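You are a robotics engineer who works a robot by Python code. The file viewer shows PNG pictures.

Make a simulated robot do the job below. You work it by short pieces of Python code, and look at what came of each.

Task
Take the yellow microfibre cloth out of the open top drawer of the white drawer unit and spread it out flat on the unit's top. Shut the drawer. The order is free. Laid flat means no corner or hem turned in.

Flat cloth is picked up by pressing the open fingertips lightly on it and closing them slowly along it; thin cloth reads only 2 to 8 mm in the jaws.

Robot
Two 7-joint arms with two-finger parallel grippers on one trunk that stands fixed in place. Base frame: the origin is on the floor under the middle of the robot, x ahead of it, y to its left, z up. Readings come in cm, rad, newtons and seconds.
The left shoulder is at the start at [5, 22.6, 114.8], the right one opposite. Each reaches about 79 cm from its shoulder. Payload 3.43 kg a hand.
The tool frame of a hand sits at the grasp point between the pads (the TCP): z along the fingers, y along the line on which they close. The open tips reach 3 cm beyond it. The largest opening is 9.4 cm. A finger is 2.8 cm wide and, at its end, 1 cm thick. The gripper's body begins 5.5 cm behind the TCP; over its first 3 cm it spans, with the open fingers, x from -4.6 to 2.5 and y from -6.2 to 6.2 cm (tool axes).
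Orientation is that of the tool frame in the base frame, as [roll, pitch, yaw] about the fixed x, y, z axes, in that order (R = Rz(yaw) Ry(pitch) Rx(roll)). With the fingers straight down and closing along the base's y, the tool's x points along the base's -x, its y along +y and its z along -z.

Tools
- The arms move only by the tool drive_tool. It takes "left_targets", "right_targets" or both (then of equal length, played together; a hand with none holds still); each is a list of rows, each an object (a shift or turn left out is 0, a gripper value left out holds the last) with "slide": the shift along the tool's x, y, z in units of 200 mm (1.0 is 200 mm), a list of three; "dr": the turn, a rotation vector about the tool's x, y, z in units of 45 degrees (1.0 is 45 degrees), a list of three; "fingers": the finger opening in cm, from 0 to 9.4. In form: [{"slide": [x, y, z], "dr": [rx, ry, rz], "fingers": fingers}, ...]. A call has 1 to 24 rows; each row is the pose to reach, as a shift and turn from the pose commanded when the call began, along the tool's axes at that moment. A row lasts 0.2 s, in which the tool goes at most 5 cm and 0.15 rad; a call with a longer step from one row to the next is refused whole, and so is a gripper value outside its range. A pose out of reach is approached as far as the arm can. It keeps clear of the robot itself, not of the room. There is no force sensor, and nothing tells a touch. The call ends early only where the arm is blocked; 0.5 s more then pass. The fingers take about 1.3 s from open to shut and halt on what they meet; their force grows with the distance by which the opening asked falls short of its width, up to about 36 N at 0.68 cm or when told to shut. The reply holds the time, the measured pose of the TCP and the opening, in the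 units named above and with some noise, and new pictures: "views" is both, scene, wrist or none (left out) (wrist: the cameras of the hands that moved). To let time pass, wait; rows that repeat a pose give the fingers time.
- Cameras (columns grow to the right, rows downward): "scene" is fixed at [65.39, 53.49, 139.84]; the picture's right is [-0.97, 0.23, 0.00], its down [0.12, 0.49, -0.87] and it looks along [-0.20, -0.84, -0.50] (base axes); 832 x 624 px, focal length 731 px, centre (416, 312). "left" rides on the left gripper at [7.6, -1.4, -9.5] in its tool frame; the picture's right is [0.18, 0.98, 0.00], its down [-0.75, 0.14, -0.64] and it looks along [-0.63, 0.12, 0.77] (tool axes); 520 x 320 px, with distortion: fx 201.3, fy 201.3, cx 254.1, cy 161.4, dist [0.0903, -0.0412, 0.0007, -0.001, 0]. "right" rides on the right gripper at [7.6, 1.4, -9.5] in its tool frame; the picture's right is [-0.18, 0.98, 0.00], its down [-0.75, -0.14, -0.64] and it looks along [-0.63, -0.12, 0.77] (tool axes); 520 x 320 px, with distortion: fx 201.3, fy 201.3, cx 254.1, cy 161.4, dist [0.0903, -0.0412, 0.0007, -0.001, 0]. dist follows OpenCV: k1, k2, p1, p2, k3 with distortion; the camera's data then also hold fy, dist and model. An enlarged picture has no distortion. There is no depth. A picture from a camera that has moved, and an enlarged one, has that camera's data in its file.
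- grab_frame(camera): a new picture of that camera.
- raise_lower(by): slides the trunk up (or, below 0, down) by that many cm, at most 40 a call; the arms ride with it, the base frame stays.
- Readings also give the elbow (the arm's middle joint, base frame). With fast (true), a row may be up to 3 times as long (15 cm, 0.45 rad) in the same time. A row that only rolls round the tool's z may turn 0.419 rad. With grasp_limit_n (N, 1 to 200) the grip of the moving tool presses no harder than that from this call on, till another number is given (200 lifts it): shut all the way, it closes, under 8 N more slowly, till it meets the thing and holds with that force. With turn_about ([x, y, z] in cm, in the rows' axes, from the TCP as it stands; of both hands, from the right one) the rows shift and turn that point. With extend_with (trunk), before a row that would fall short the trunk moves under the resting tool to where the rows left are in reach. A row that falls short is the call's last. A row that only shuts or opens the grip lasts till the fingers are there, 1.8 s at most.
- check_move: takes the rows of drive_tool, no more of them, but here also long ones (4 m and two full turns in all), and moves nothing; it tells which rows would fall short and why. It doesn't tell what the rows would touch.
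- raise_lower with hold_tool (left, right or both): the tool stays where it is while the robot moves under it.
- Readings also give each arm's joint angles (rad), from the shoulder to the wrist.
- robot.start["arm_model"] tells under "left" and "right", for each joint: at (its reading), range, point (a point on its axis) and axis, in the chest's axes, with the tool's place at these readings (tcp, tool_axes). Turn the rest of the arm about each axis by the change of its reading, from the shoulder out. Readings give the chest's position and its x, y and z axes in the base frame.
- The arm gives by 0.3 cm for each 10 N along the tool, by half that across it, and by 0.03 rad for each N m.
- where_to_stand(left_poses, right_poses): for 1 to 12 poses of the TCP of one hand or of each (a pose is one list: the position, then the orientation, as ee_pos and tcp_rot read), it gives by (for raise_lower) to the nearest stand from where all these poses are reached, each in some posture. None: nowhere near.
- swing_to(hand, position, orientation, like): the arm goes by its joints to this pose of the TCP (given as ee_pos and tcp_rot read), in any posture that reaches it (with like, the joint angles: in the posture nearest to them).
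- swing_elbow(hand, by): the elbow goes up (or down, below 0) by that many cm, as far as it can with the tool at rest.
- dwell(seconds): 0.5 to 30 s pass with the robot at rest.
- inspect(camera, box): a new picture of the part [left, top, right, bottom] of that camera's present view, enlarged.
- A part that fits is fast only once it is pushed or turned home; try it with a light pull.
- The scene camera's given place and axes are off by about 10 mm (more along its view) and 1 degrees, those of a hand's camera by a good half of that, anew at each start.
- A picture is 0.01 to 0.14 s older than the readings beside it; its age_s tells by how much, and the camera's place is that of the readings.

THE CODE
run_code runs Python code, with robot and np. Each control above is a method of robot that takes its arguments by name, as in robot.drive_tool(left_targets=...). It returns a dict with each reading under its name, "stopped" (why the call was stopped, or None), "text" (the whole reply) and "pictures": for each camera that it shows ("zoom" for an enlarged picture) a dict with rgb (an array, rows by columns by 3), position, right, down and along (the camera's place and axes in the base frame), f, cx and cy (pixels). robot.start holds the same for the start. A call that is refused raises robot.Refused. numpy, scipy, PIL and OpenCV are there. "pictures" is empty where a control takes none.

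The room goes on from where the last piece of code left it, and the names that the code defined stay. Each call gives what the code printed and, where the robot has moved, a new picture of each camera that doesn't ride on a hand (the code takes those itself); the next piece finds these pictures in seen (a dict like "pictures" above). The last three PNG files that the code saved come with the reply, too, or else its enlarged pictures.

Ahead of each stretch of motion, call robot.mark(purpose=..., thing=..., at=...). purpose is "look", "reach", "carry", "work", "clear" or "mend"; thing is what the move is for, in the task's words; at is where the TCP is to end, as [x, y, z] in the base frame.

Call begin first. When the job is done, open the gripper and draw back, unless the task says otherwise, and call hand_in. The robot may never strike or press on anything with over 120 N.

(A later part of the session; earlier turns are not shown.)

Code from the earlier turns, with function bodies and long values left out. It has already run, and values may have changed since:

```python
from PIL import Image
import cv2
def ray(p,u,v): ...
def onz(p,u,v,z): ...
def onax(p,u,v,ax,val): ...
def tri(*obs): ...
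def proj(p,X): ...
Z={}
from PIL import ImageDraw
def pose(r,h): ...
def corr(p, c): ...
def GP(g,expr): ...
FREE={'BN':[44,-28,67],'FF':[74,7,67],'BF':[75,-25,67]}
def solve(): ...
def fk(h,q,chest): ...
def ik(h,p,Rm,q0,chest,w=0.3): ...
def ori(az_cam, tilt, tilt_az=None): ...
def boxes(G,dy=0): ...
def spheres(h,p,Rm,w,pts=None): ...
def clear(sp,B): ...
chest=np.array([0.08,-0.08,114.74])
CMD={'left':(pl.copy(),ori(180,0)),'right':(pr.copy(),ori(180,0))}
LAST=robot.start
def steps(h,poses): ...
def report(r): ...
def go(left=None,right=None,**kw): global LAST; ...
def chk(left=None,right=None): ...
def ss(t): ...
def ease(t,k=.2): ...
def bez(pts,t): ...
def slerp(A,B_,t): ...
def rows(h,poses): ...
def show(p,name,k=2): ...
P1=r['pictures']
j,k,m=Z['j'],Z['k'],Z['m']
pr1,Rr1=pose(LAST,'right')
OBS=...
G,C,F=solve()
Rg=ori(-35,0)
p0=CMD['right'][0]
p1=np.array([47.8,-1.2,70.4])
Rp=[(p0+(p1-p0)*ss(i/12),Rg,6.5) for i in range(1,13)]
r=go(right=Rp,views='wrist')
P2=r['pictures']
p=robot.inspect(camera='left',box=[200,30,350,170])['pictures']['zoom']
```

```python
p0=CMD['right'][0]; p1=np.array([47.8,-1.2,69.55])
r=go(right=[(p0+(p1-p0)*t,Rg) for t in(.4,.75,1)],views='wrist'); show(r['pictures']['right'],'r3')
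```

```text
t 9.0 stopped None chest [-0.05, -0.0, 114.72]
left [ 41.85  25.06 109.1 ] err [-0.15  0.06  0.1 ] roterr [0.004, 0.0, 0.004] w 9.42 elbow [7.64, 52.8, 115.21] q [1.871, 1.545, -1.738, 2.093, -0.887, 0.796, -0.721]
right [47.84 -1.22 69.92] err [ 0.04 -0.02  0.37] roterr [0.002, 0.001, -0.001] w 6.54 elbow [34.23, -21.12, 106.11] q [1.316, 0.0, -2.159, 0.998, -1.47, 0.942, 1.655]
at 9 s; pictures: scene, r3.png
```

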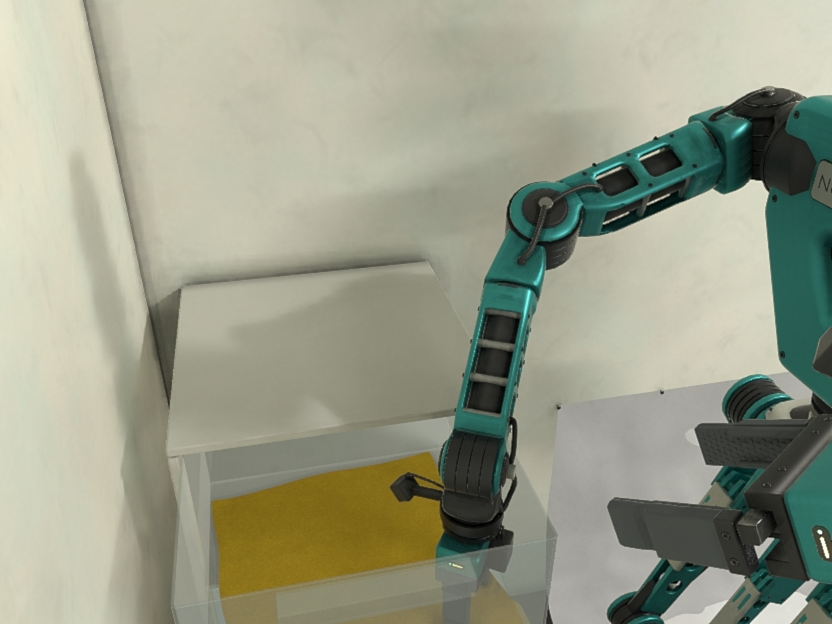

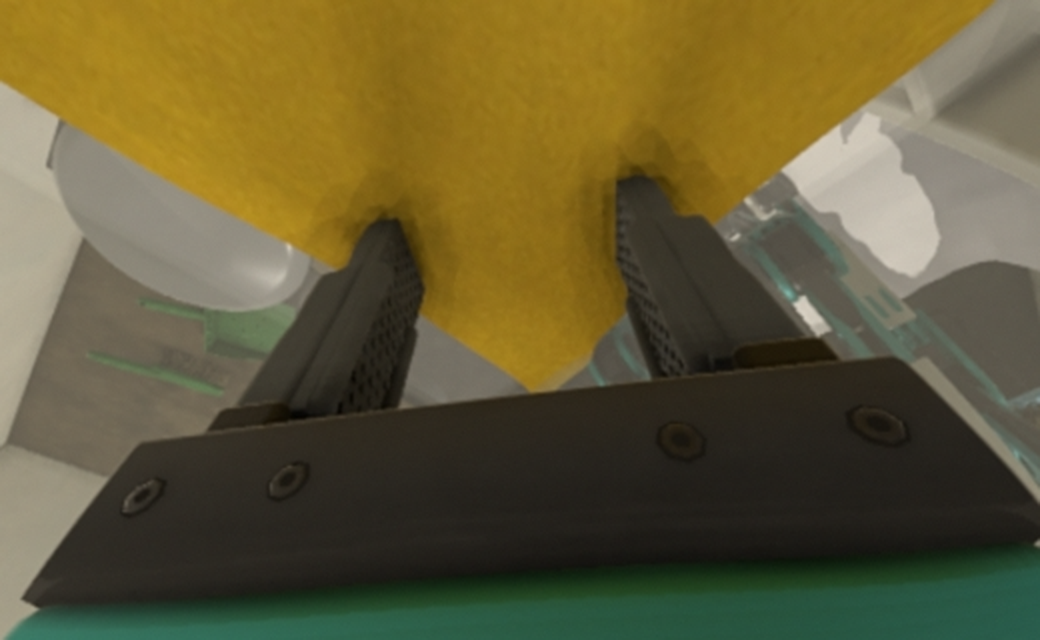

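```python
p1=np.array([47.8,-1.2,69.68])
ws=list(np.linspace(6.0,0,13))+[0,0]
r=go(right=[(p1,Rg,w) for w in ws],views='wrist'); show(r['pictures']['right'],'r4')
p=robot.inspect(camera='left',box=[200,30,350,170])['pictures']['zoom']; show(p,'l4',2)
```

```text
t 19.2 stopped None chest [-0.02, -0.0, 114.7]
left [ 41.88  25.07 109.07] err [-0.12  0.07  0.07] roterr [0.003, 0.0, 0.003] w 9.42 elbow [7.64, 52.8, 115.21] q [1.871, 1.545, -1.737, 2.093, -0.887, 0.796, -0.721]
right [47.74 -1.18 70.05] err [-0.06  0.02  0.37] roterr [0.005, -0.008, -0.0] w 0.86 elbow [34.31, -20.95, 106.12] q [1.323, 0.003, -2.162, 1.014, -1.48, 0.935, 1.669]
at 19 s; pictures: scene, r4.png, l4.png
```

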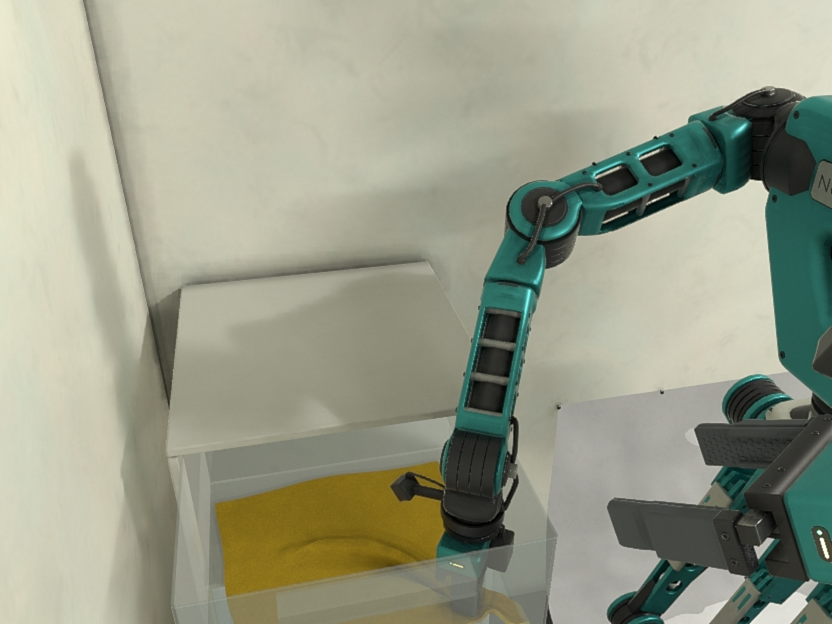

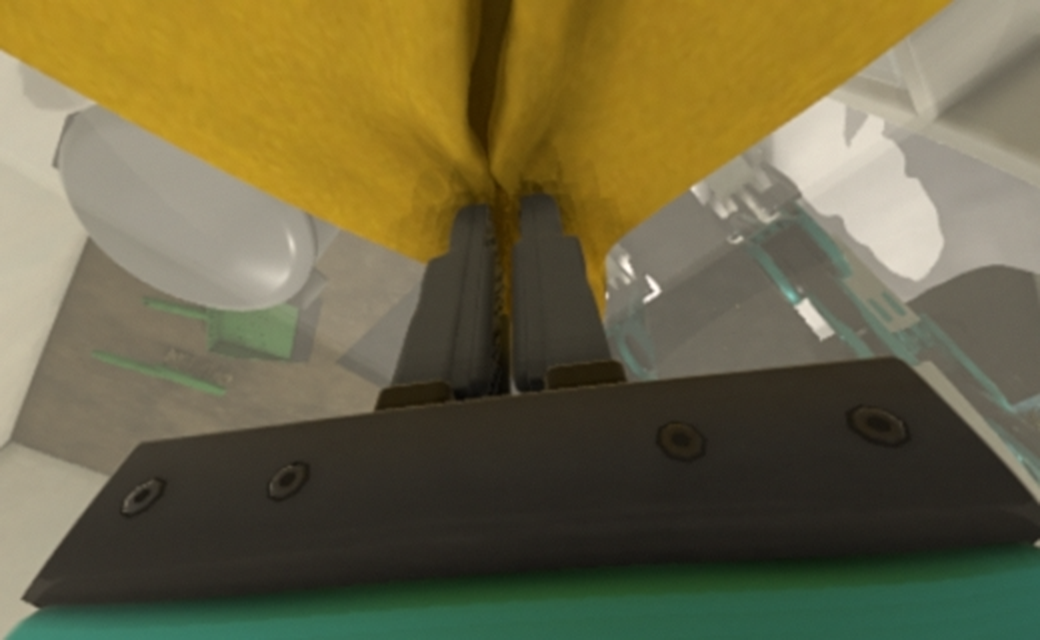

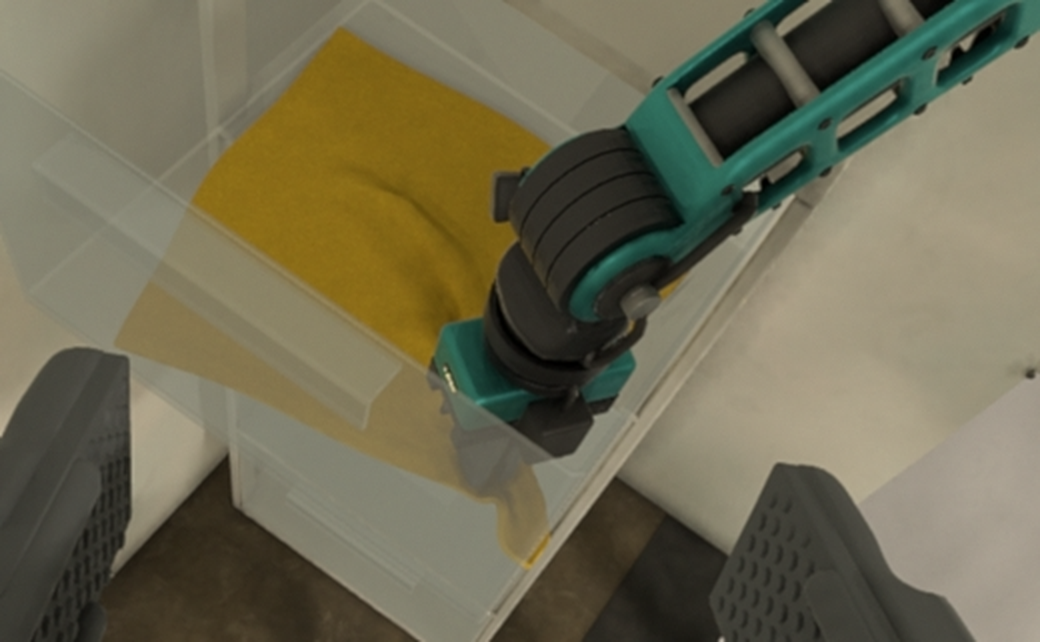

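```python
robot.mark(purpose='carry',thing='yellow microfibre cloth',at=[51.3,0,71.0])
p0=CMD['right'][0]
Rp=[(bez([p0,(48.3,-1.0,71),(51.3,0,71.0)],ss(i/8)),Rg) for i in range(1,9)]
r=go(right=Rp,views='wrist'); show(r['pictures']['right'],'r5')
p=robot.inspect(camera='left',box=[200,30,350,170])['pictures']['zoom']; show(p,'l5',2)
```

```text
t 21.4 stopped None chest [-0.0, -0.0, 114.7]
left [ 41.9   25.07 109.07] err [-0.1   0.07  0.07] roterr [0.003, 0.0, 0.003] w 9.42 elbow [7.64, 52.8, 115.21] q [1.871, 1.545, -1.737, 2.093, -0.887, 0.796, -0.721]
right [51.2   0.12 71.14] err [-0.1   0.12  0.14] roterr [0.002, 0.002, -0.0] w 0.0 elbow [33.79, -18.15, 105.24] q [1.283, -0.089, -2.098, 0.757, -1.403, 1.021, 1.487]
at 21 s; pictures: scene, r5.png, l5.png
```

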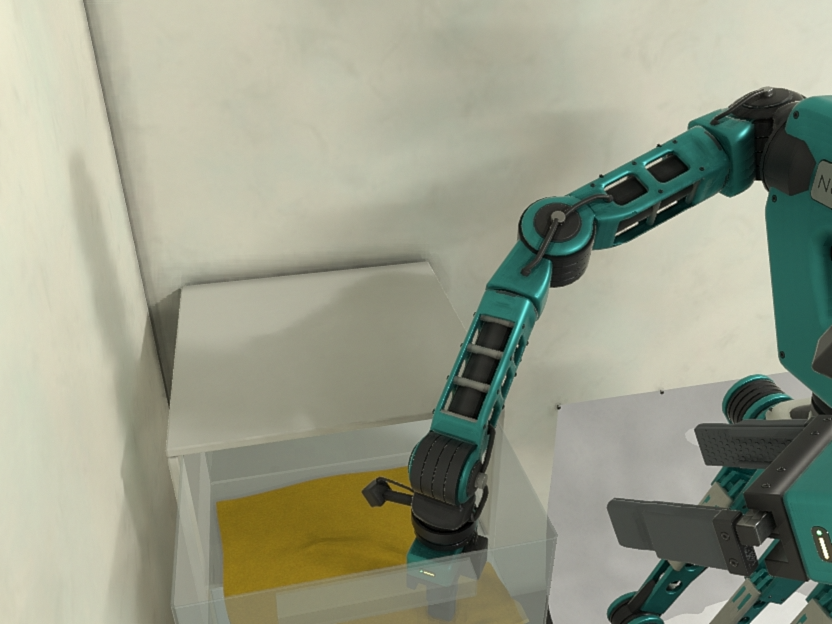

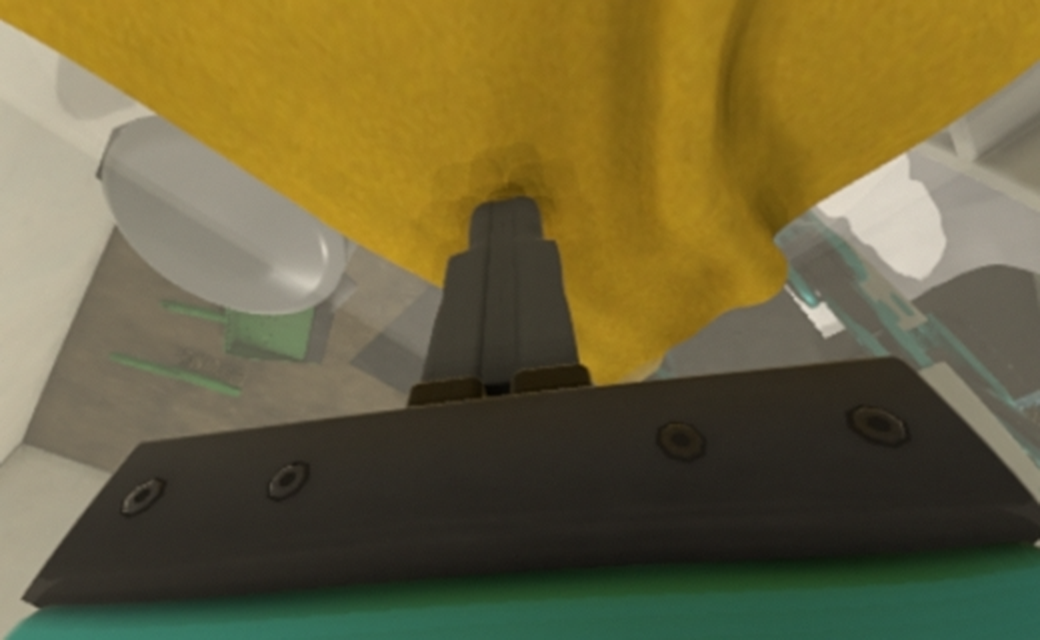

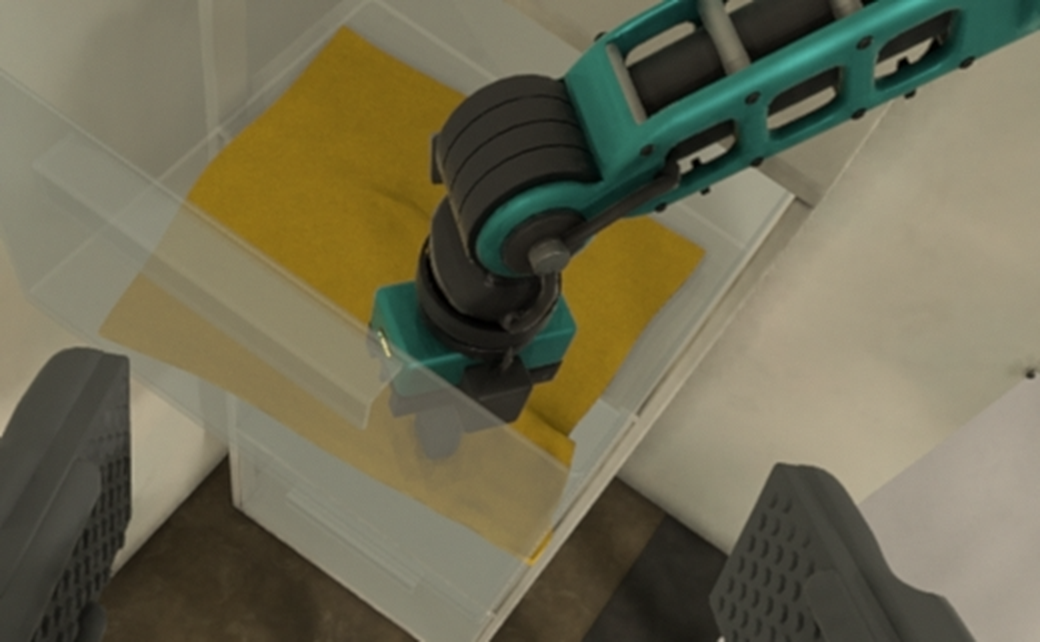

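```python
p=robot.inspect(camera='left',box=[200,90,310,165])['pictures']['zoom']; Z['n']=p; show(p,'n',3)
p=robot.inspect(camera='right',box=[170,0,450,200])['pictures']['zoom']; Z['o']=p; show(p,'o',3)
p=robot.inspect(camera='scene',box=[330,470,560,624])['pictures']['zoom']; Z['p']=p; show(p,'p',1)
def cc(p,cam): return corr(p,C[cam])
def topview(p,cam,z,xr,yr,s=20,name=None):
    q=cc(p,cam); xs=np.arange(xr[1],xr[0],-1/s); ys=np.arange(yr[1],yr[0],-1/s)
    X,Y=np.meshgrid(xs,ys,indexing='ij'); Pn=np.stack([X.ravel(),Y.ravel(),np.full(X.size,z)],1)
    uv=proj(q,Pn).reshape(X.shape+(2,)).astype(np.float32)
    front=((Pn-q['position'])@q['along']).reshape(X.shape)/np.linalg.norm(Pn-q['position'],axis=1).reshape(X.shape)>0.5
    uv[~front]=-10
    im=cv2.remap(p['rgb'],uv[...,0],uv[...,1],cv2.INTER_CUBIC)
    im=Image.fromarray(im); d=ImageDraw.Draw(im)
    for x in range(int(np.ceil(xr[0]/5))*5,int(xr[1])+1,5): v=(xr[1]-x)*s; d.line([0,v,12,v],fill='red'); d.text((14,v-5),str(x),fill='red')
    for y in range(int(np.ceil(yr[0]/5))*5,int(yr[1])+1,5): u=(yr[1]-y)*s; d.line([u,0,u,12],fill='red'); d.text((u-5,14),str(y),fill='red')
    for x in range(int(np.ceil(xr[0]/5))*5,int(xr[1])+1,5):
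        for y in range(int(np.ceil(yr[0]/5))*5,int(yr[1])+1,5):
            u,v=(yr[1]-y)*s,(xr[1]-x)*s; d.ellipse([u-1.5,v-1.5,u+1.5,v+1.5],fill='blue')
    if name: im.save(name+'.png')
    return im
```

```text
at 21 s; pictures: n.png, o.png, p.png
```

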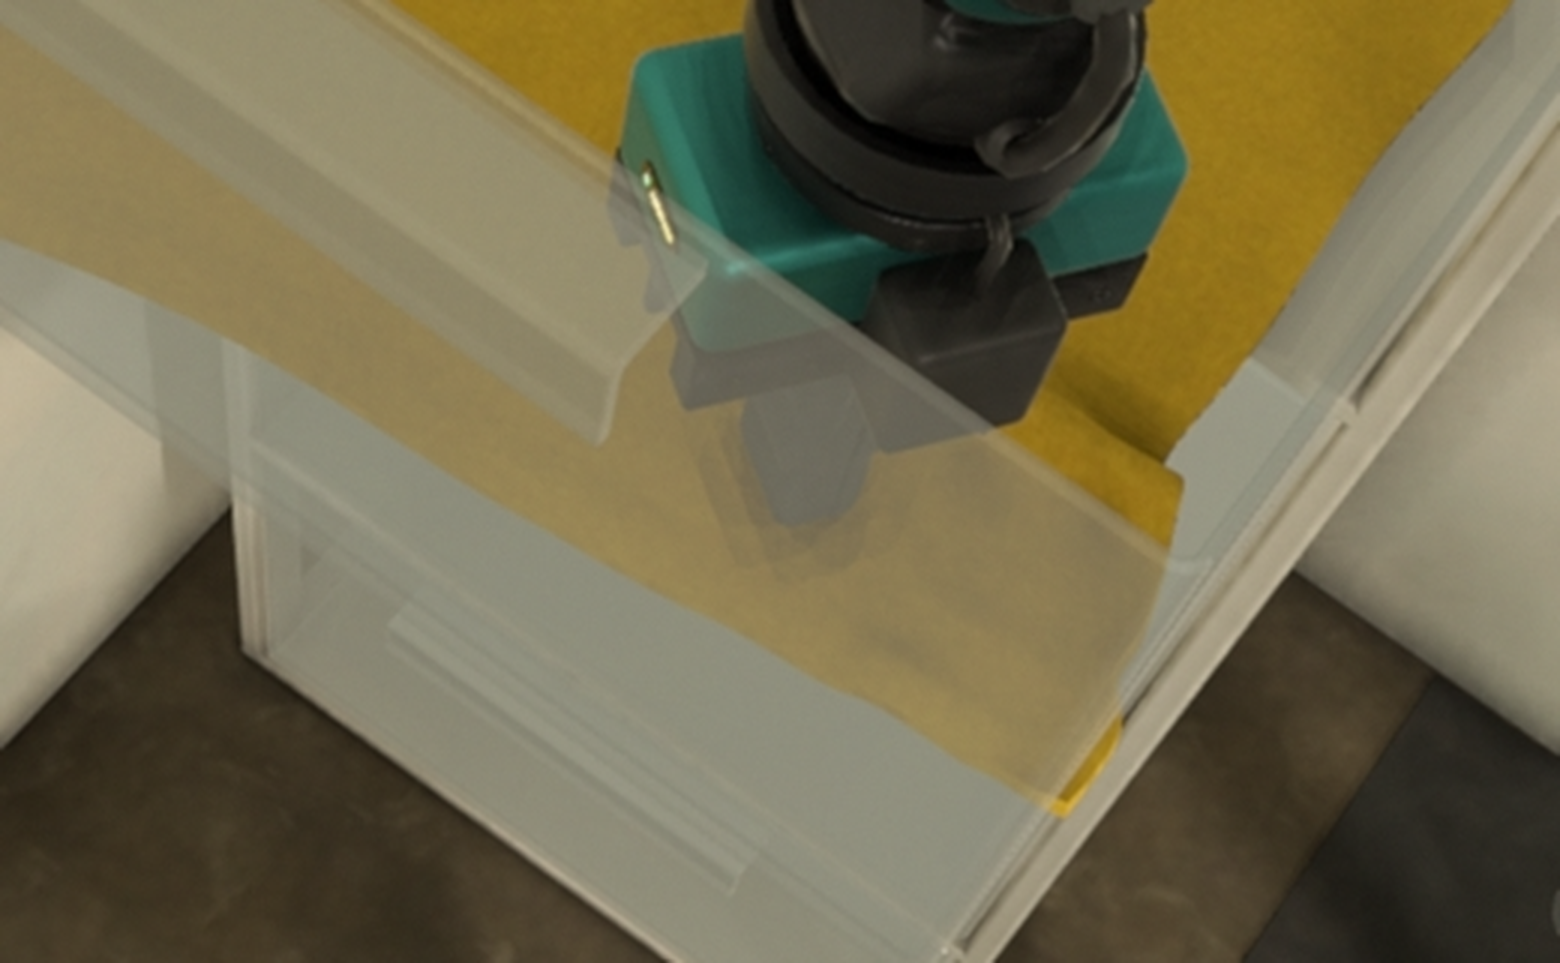

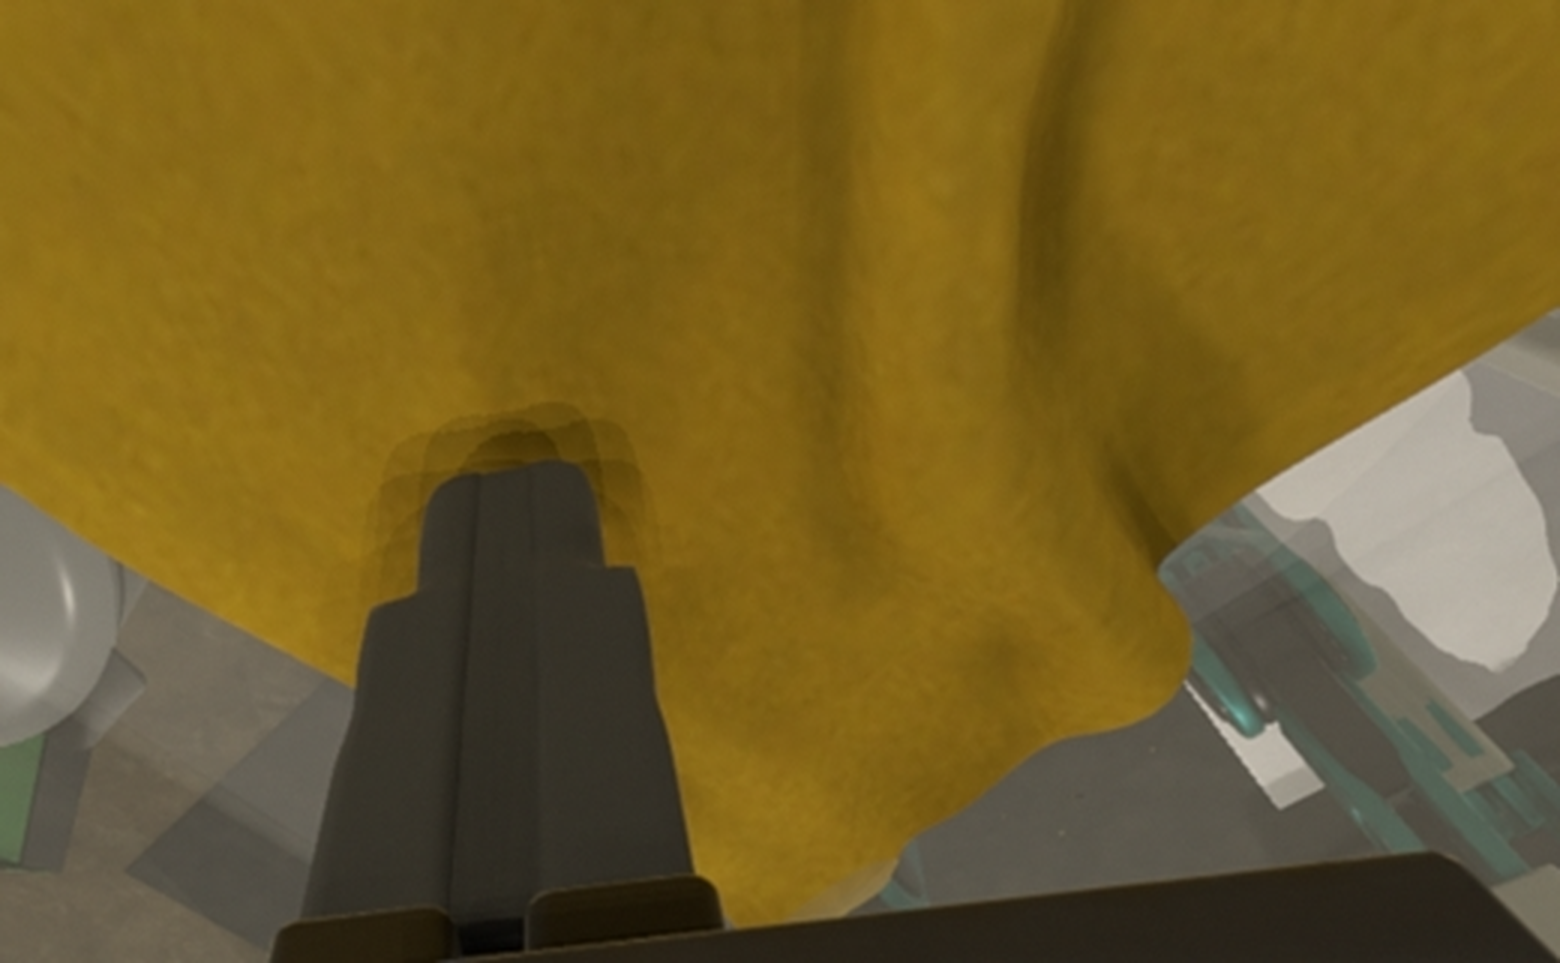

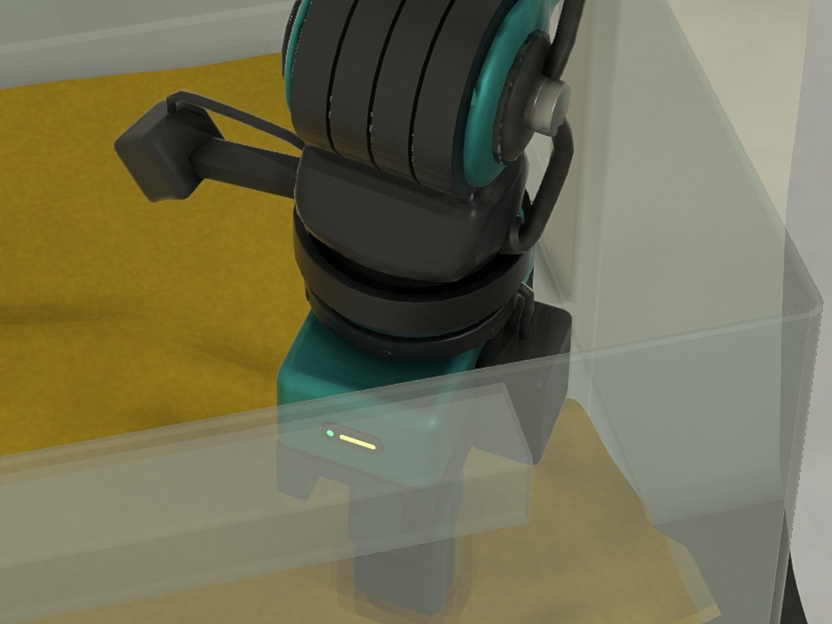

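```python
p=robot.grab_frame(camera='right')['pictures']['right']
topview(p,'right',66.9,(38,62),(-18,10),30,'tv')
```

```text
at 21 s; pictures: tv.png
```

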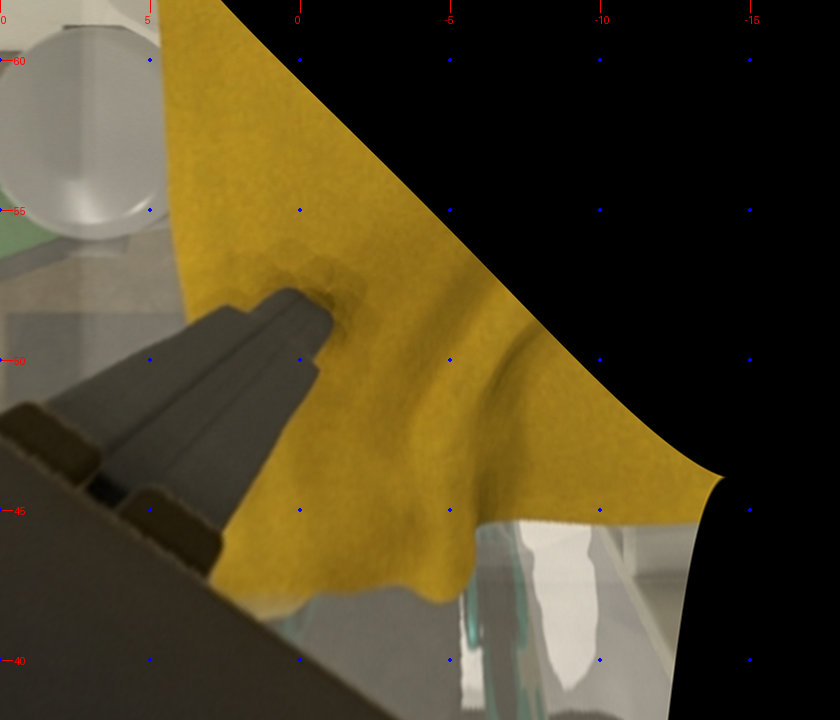

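```python
robot.mark(purpose='mend',thing='yellow microfibre cloth',at=[48.0,-2.9,69.7])
p0=CMD['right'][0]; Rp=[]
n=12
for i in range(1,n+1):
    s=ss(i/n)
    Rp.append((bez([p0,(50.5,-0.5,75),(48,-2.9,75),(48,-2.9,72.5),(48.0,-2.9,69.7)],s),ori(-35+20*ss(i/9),0),min(9.4,1.6*i)))
B=boxes(G)
for ps in Rp[::3]+[Rp[-1]]: print(ps[0],clear(spheres('right',ps[0],ps[1],ps[2]),B)[:3])
r=go(right=Rp,views='wrist'); show(r['pictures']['right'],'r6')
```

```text
[51.23 -0.04 71.31] [(('body', 'front'), 2.7), (('ring', 'front'), 3.5), (('box', 'front'), 3.8)]
[50.05 -1.02 73.64] [(('box', 'near'), 3.0), (('body', 'front'), 3.7), (('fing', 'front'), 3.7)]
[48.4  -2.52 73.2 ] [(('box', 'near'), 1.3), (('ring', 'near'), 2.1), (('body', 'near'), 2.5)]
[48.   -2.9  70.52] [(('box', 'near'), 0.9), (('ring', 'near'), 1.7), (('body', 'near'), 2.2)]
[48.  -2.9 69.7] [(('box', 'near'), 0.9), (('ring', 'near'), 1.7), (('body', 'near'), 2.2)]
t 24.0 stopped None chest [-0.03, -0.0, 114.71]
left [ 41.87  25.07 109.08] err [-0.13  0.07  0.08] roterr [0.003, 0.0, 0.003] w 9.42 elbow [7.64, 52.8, 115.21] q [1.871, 1.545, -1.737, 2.093, -0.887, 0.796, -0.721]
right [47.99 -2.84 69.85] err [-0.01  0.06  0.15] roterr [0.003, 0.002, 0.002] w 9.37 elbow [34.32, -22.36, 106.11] q [1.321, 0.054, -2.143, 1.045, -1.499, 0.941, 1.3]
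at 24 s; pictures: scene, r6.png
```

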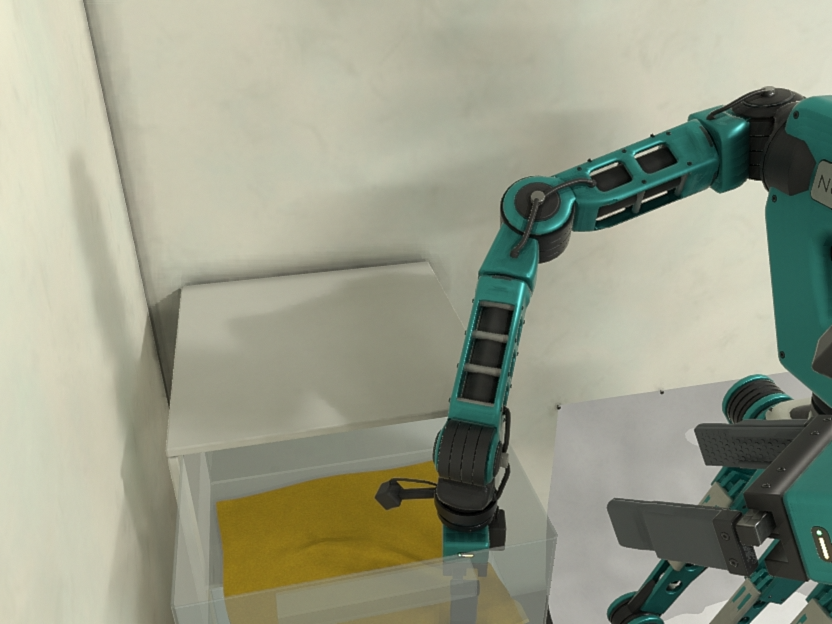

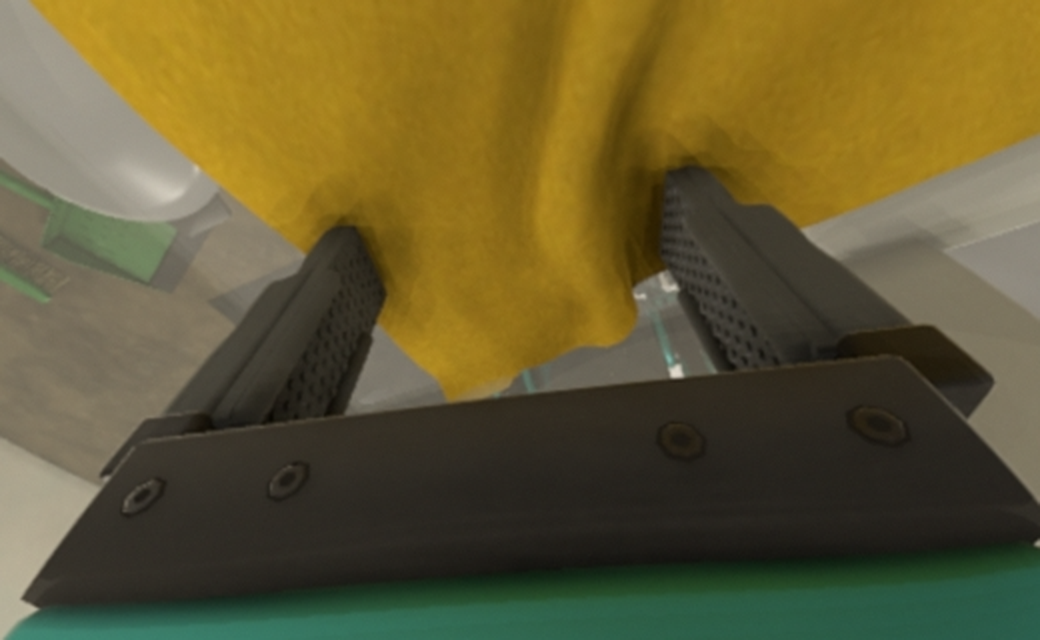

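```python
Rg=CMD['right'][1]; p0=CMD['right'][0]; p1=np.array([48.0,-0.7,69.7]); n=18
Rp=[(p0+(p1-p0)*i/n,Rg,9.4*(1-i/n)) for i in range(1,n+1)]+[(p1,Rg,0)]
r=go(right=Rp,views='wrist'); show(r['pictures']['right'],'r7')
p=robot.inspect(camera='left',box=[200,90,310,165])['pictures']['zoom']; show(p,'l7',2)
p=robot.inspect(camera='right',box=[170,20,350,200])['pictures']['zoom']; show(p,'r7z',2)
```

```text
t 28.1 stopped None chest [-0.03, -0.01, 114.7]
left [ 41.87  25.06 109.08] err [-0.13  0.06  0.08] roterr [0.003, 0.0, 0.003] w 9.42 elbow [7.64, 52.8, 115.21] q [1.871, 1.545, -1.737, 2.093, -0.887, 0.796, -0.721]
right [48.06 -0.75 69.95] err [ 0.06 -0.05  0.25] roterr [-0.002, 0.0, 0.003] w 0.88 elbow [34.18, -20.49, 105.53] q [1.302, -0.01, -2.129, 0.972, -1.489, 0.965, 1.295]
at 28 s; pictures: scene, r7.png, l7.png, r7z.png
```

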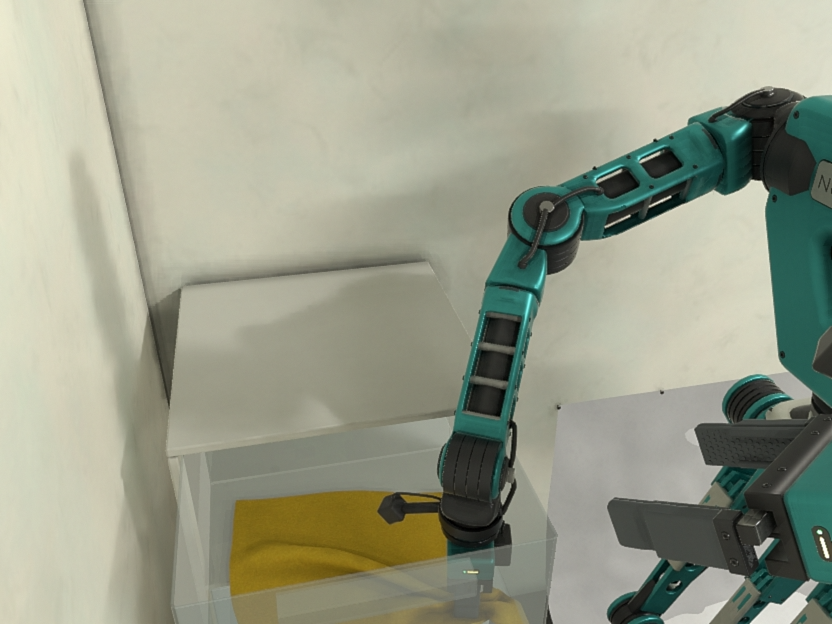

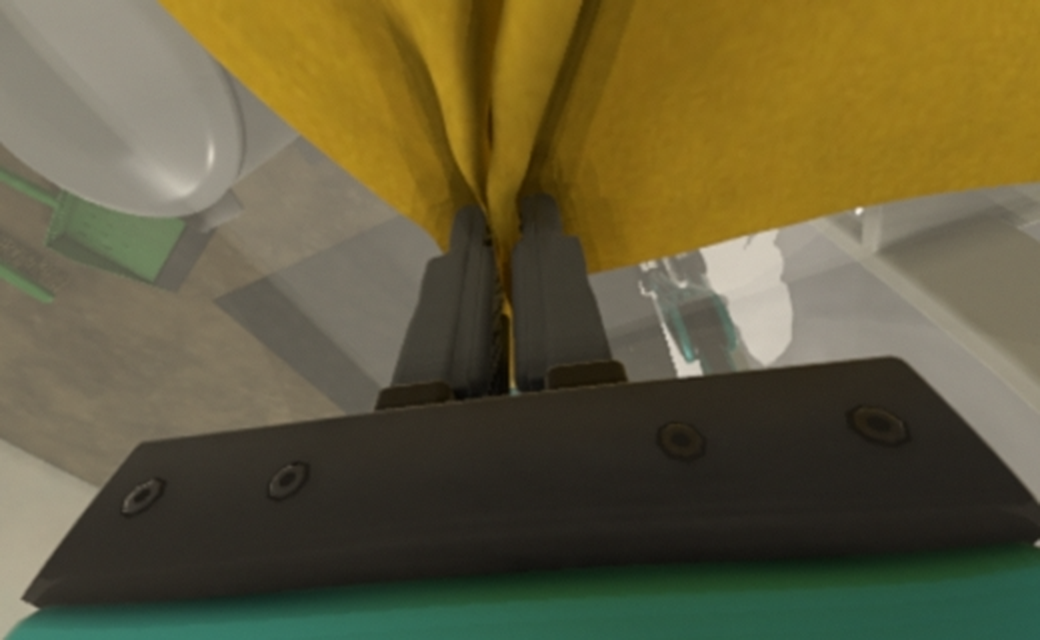

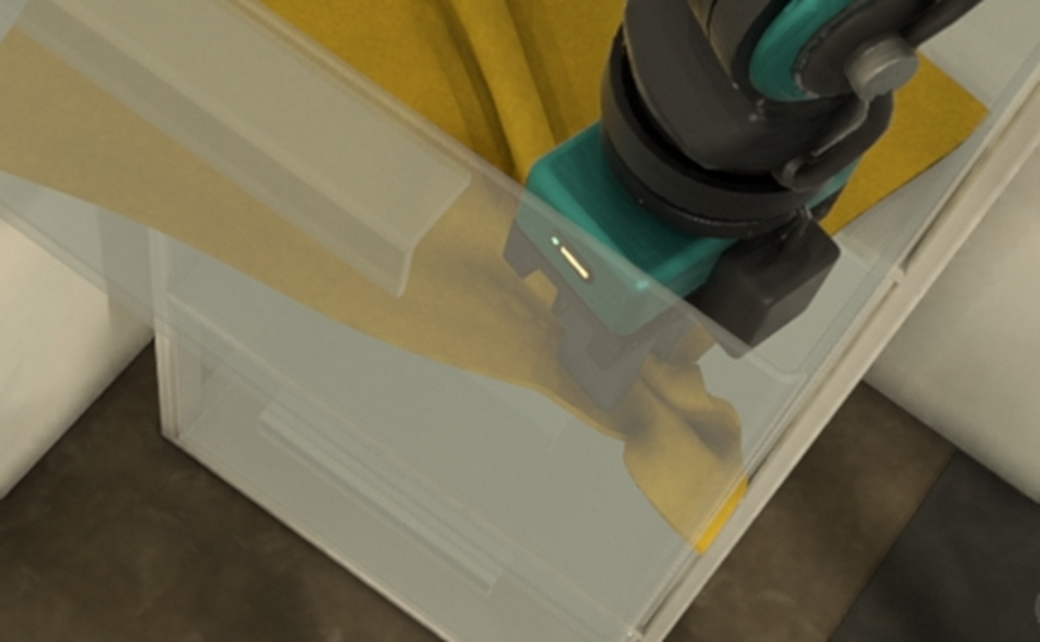

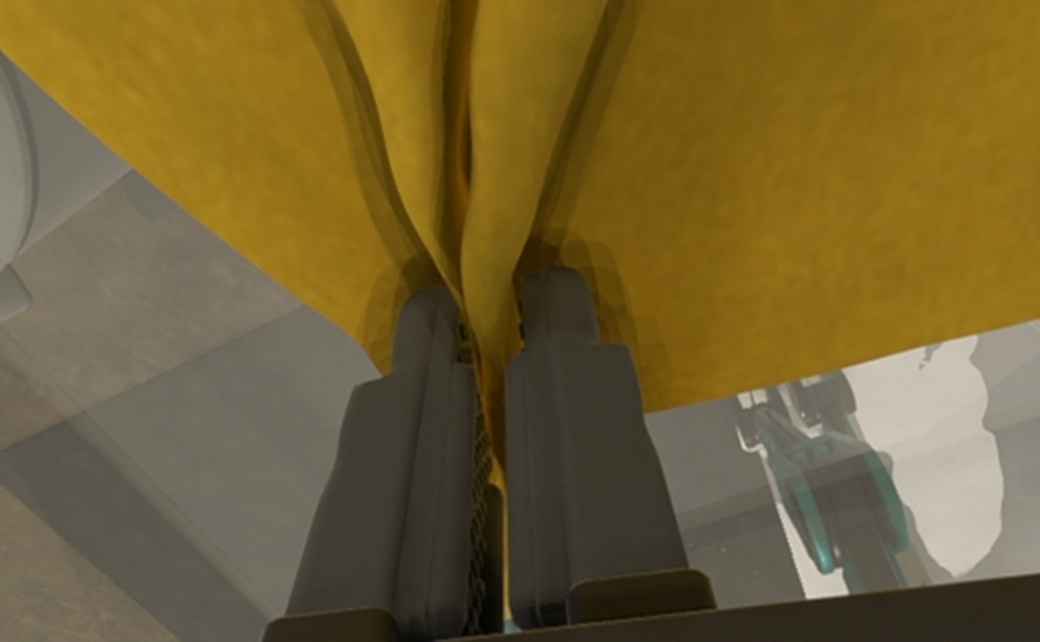

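```python
robot.mark(purpose='carry',thing='yellow microfibre cloth',at=[45.5,1.0,81.0])
t0=CMD['right'][0]+3*CMD['right'][1][:,2]; Rp=[]; n=14
for i in range(1,n+1):
    s=ease(i/n)
    tip=bez([t0,(46.5,0.2,69.0),(44.4,1.3,69.5),(44.5,1.3,73),(44.5,1.3,78)],s)
    Rm=ori(-15,-20*ss(s*1.7)); Rp.append((tip-3*Rm[:,2],Rm))
q=np.array(LAST['right_joint angles'])
for ps in Rp[::2]+[Rp[-1]]:
    q,e=ik('right',ps[0],ps[1],q,chest); print(ps[0],round(e,2),clear(spheres('right',ps[0],ps[1],0.9,fk('right',q,chest)[2]),B)[:3])
print(steps('right',Rp)); chk(right=Rp)
```

```text
[47.91 -0.64 69.84] 0.0 [(('box', 'near'), 0.8), (('ring', 'near'), 1.6), (('fore', 'near'), 1.7)]
[47.25 -0.22 70.84] 0.0 [(('box', 'near'), 0.5), (('ring', 'near'), 1.5), (('body', 'near'), 1.8)]
[46.59  0.28 72.05] 0.0 [(('box', 'near'), 0.9), (('body', 'near'), 2.0), (('tip', 'near'), 2.1)]
[46.11  0.65 73.45] 0.0 [(('tip', 'near'), 1.3), (('box', 'near'), 1.4), (('body', 'near'), 2.3)]
[45.68  0.91 75.45] 0.0 [(('tip', 'near'), 0.9), (('box', 'near'), 1.1), (('fing', 'near'), 1.9)]
[45.5   1.02 78.16] 0.0 [(('tip', 'near'), 0.7), (('box', 'near'), 0.9), (('fing', 'near'), 1.8)]
[45.49  1.03 80.5 ] 0.0 [(('tip', 'near'), 0.7), (('fing', 'near'), 1.8), (('body', 'near'), 1.8)]
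[45.49  1.03 80.82] 0.0 [(('tip', 'near'), 0.7), (('fing', 'near'), 1.8), (('body', 'near'), 1.9)]
(np.float64(1.44), 0.079)
every row is in reach
at 28 s; pictures: scene
```

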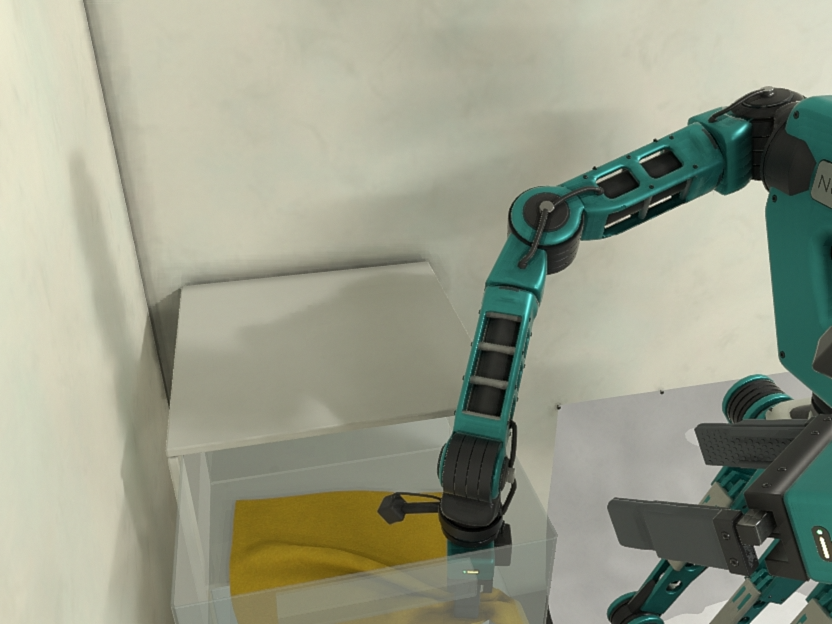

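```python
Rp=[]
for i in range(1,n+1):
    s=ease(i/n)
    tip=bez([t0,(47.2,0.0,69.0),(45.0,1.3,69.5),(45.0,1.3,73),(45.0,1.3,78)],s)
    Rm=ori(-15,-20*ss(s*1.7)); Rp.append((tip-3*Rm[:,2],Rm))
r=go(right=Rp,views='wrist'); show(r['pictures']['right'],'r8')
p=robot.inspect(camera='left',box=[170,40,340,165])['pictures']['zoom']; show(p,'l8',2)
p=robot.inspect(camera='scene',box=[330,470,560,624])['pictures']['zoom']; show(p,'s8',1)
```

```text
t 31.2 stopped None chest [0.08, -0.03, 114.89]
left [ 41.91  25.07 109.06] err [-0.09  0.07  0.06] roterr [0.003, 0.0, 0.003] w 9.42 elbow [7.69, 53.07, 115.36] q [1.868, 1.545, -1.738, 2.093, -0.887, 0.792, -0.724]
right [46.1   1.09 80.93] err [0.11 0.06 0.11] roterr [0.006, 0.0, 0.001] w 0.87 elbow [35.11, -22.08, 109.58] q [1.426, 0.042, -1.934, 0.99, -1.148, 1.318, 1.114]
at 31 s; pictures: scene, r8.png, l8.png, s8.png
```

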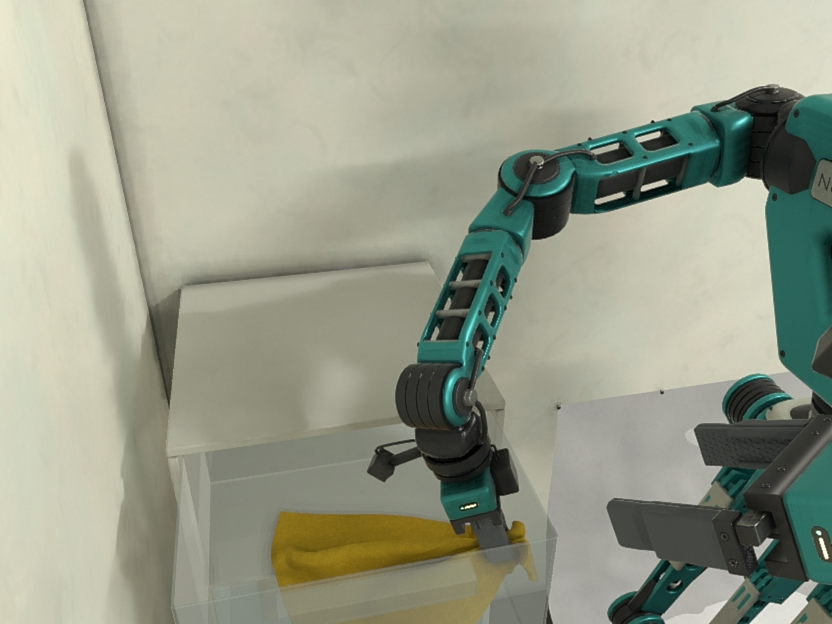

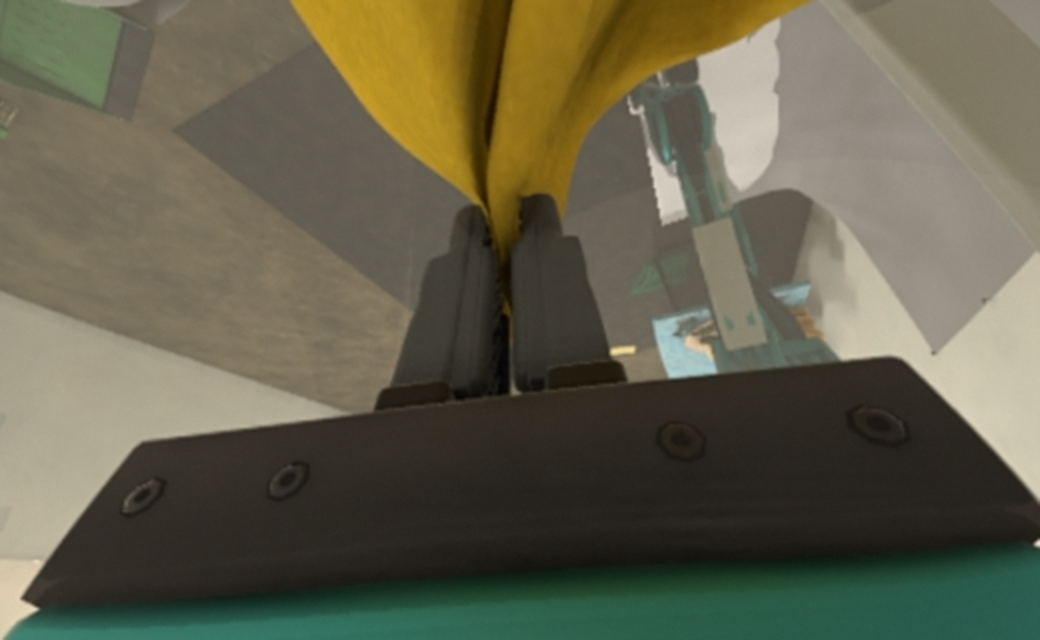

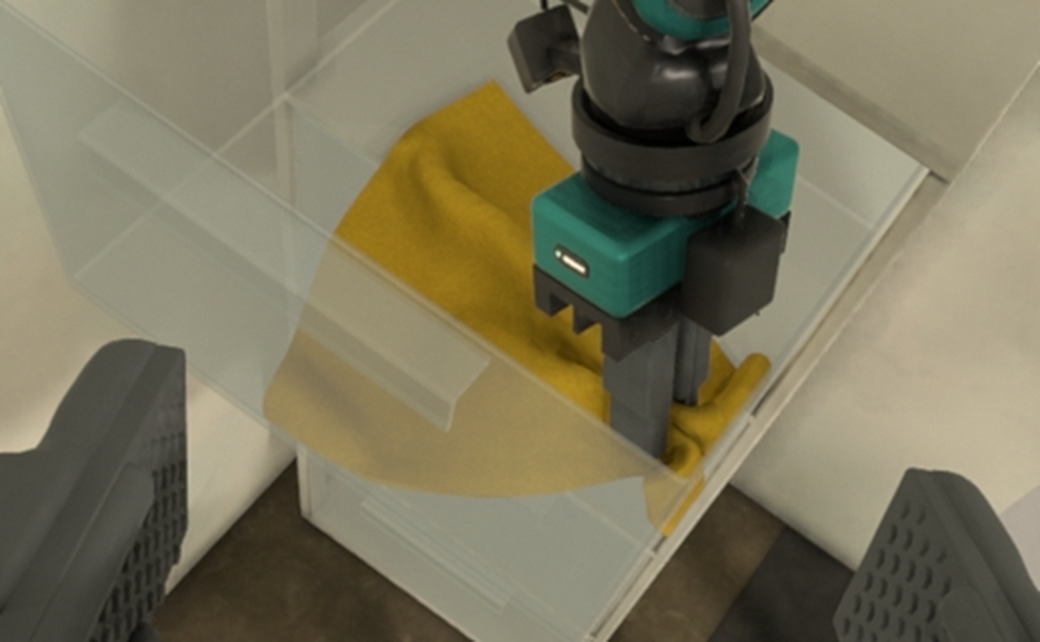

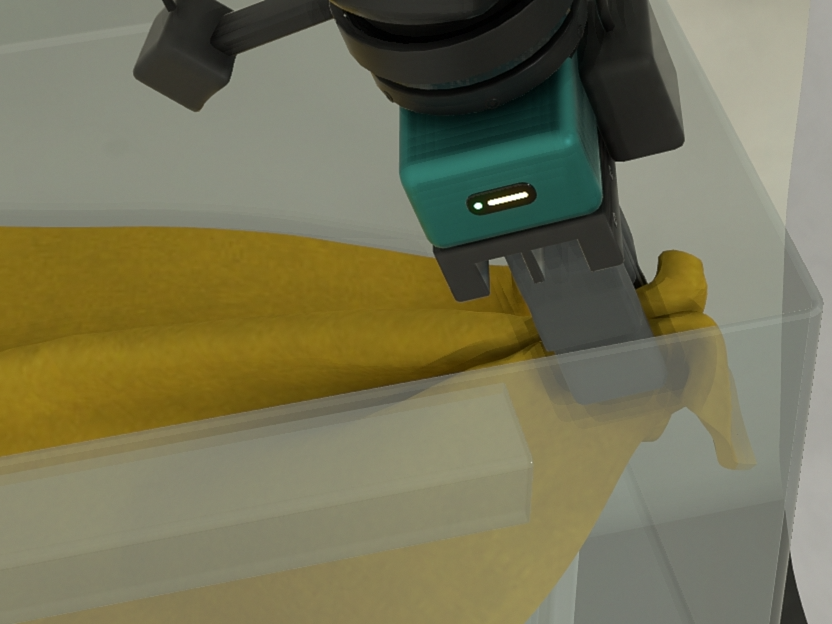

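```python
robot.mark(purpose='carry',thing='yellow microfibre cloth',at=[46,1.0,100.0])
p0,Rm=CMD['right']; n=12
Rp=[(p0+np.array([0,0,19])*ease(i/n),Rm) for i in range(1,n+1)]
r=go(right=Rp,views='wrist'); show(r['pictures']['right'],'r9')
p=robot.grab_frame(camera='left')['pictures']['left']; show(p,'l9',2)
p=robot.inspect(camera='scene',box=[280,350,640,624])['pictures']['zoom']; show(p,'s9',1)
```

```text
t 34.2 stopped None chest [0.07, -0.03, 114.89]
left [ 41.9   25.06 109.06] err [-0.1   0.06  0.06] roterr [0.003, 0.0, 0.003] w 9.42 elbow [7.69, 53.07, 115.36] q [1.868, 1.545, -1.738, 2.093, -0.887, 0.792, -0.724]
right [46.03  1.1  99.91] err [0.04 0.07 0.09] roterr [0.007, 0.002, 0.001] w 0.87 elbow [34.7, -24.79, 119.87] q [1.751, 0.126, -1.77, 1.161, -0.998, 1.588, 1.255]
at 35 s; pictures: scene, r9.png, l9.png, s9.png
```

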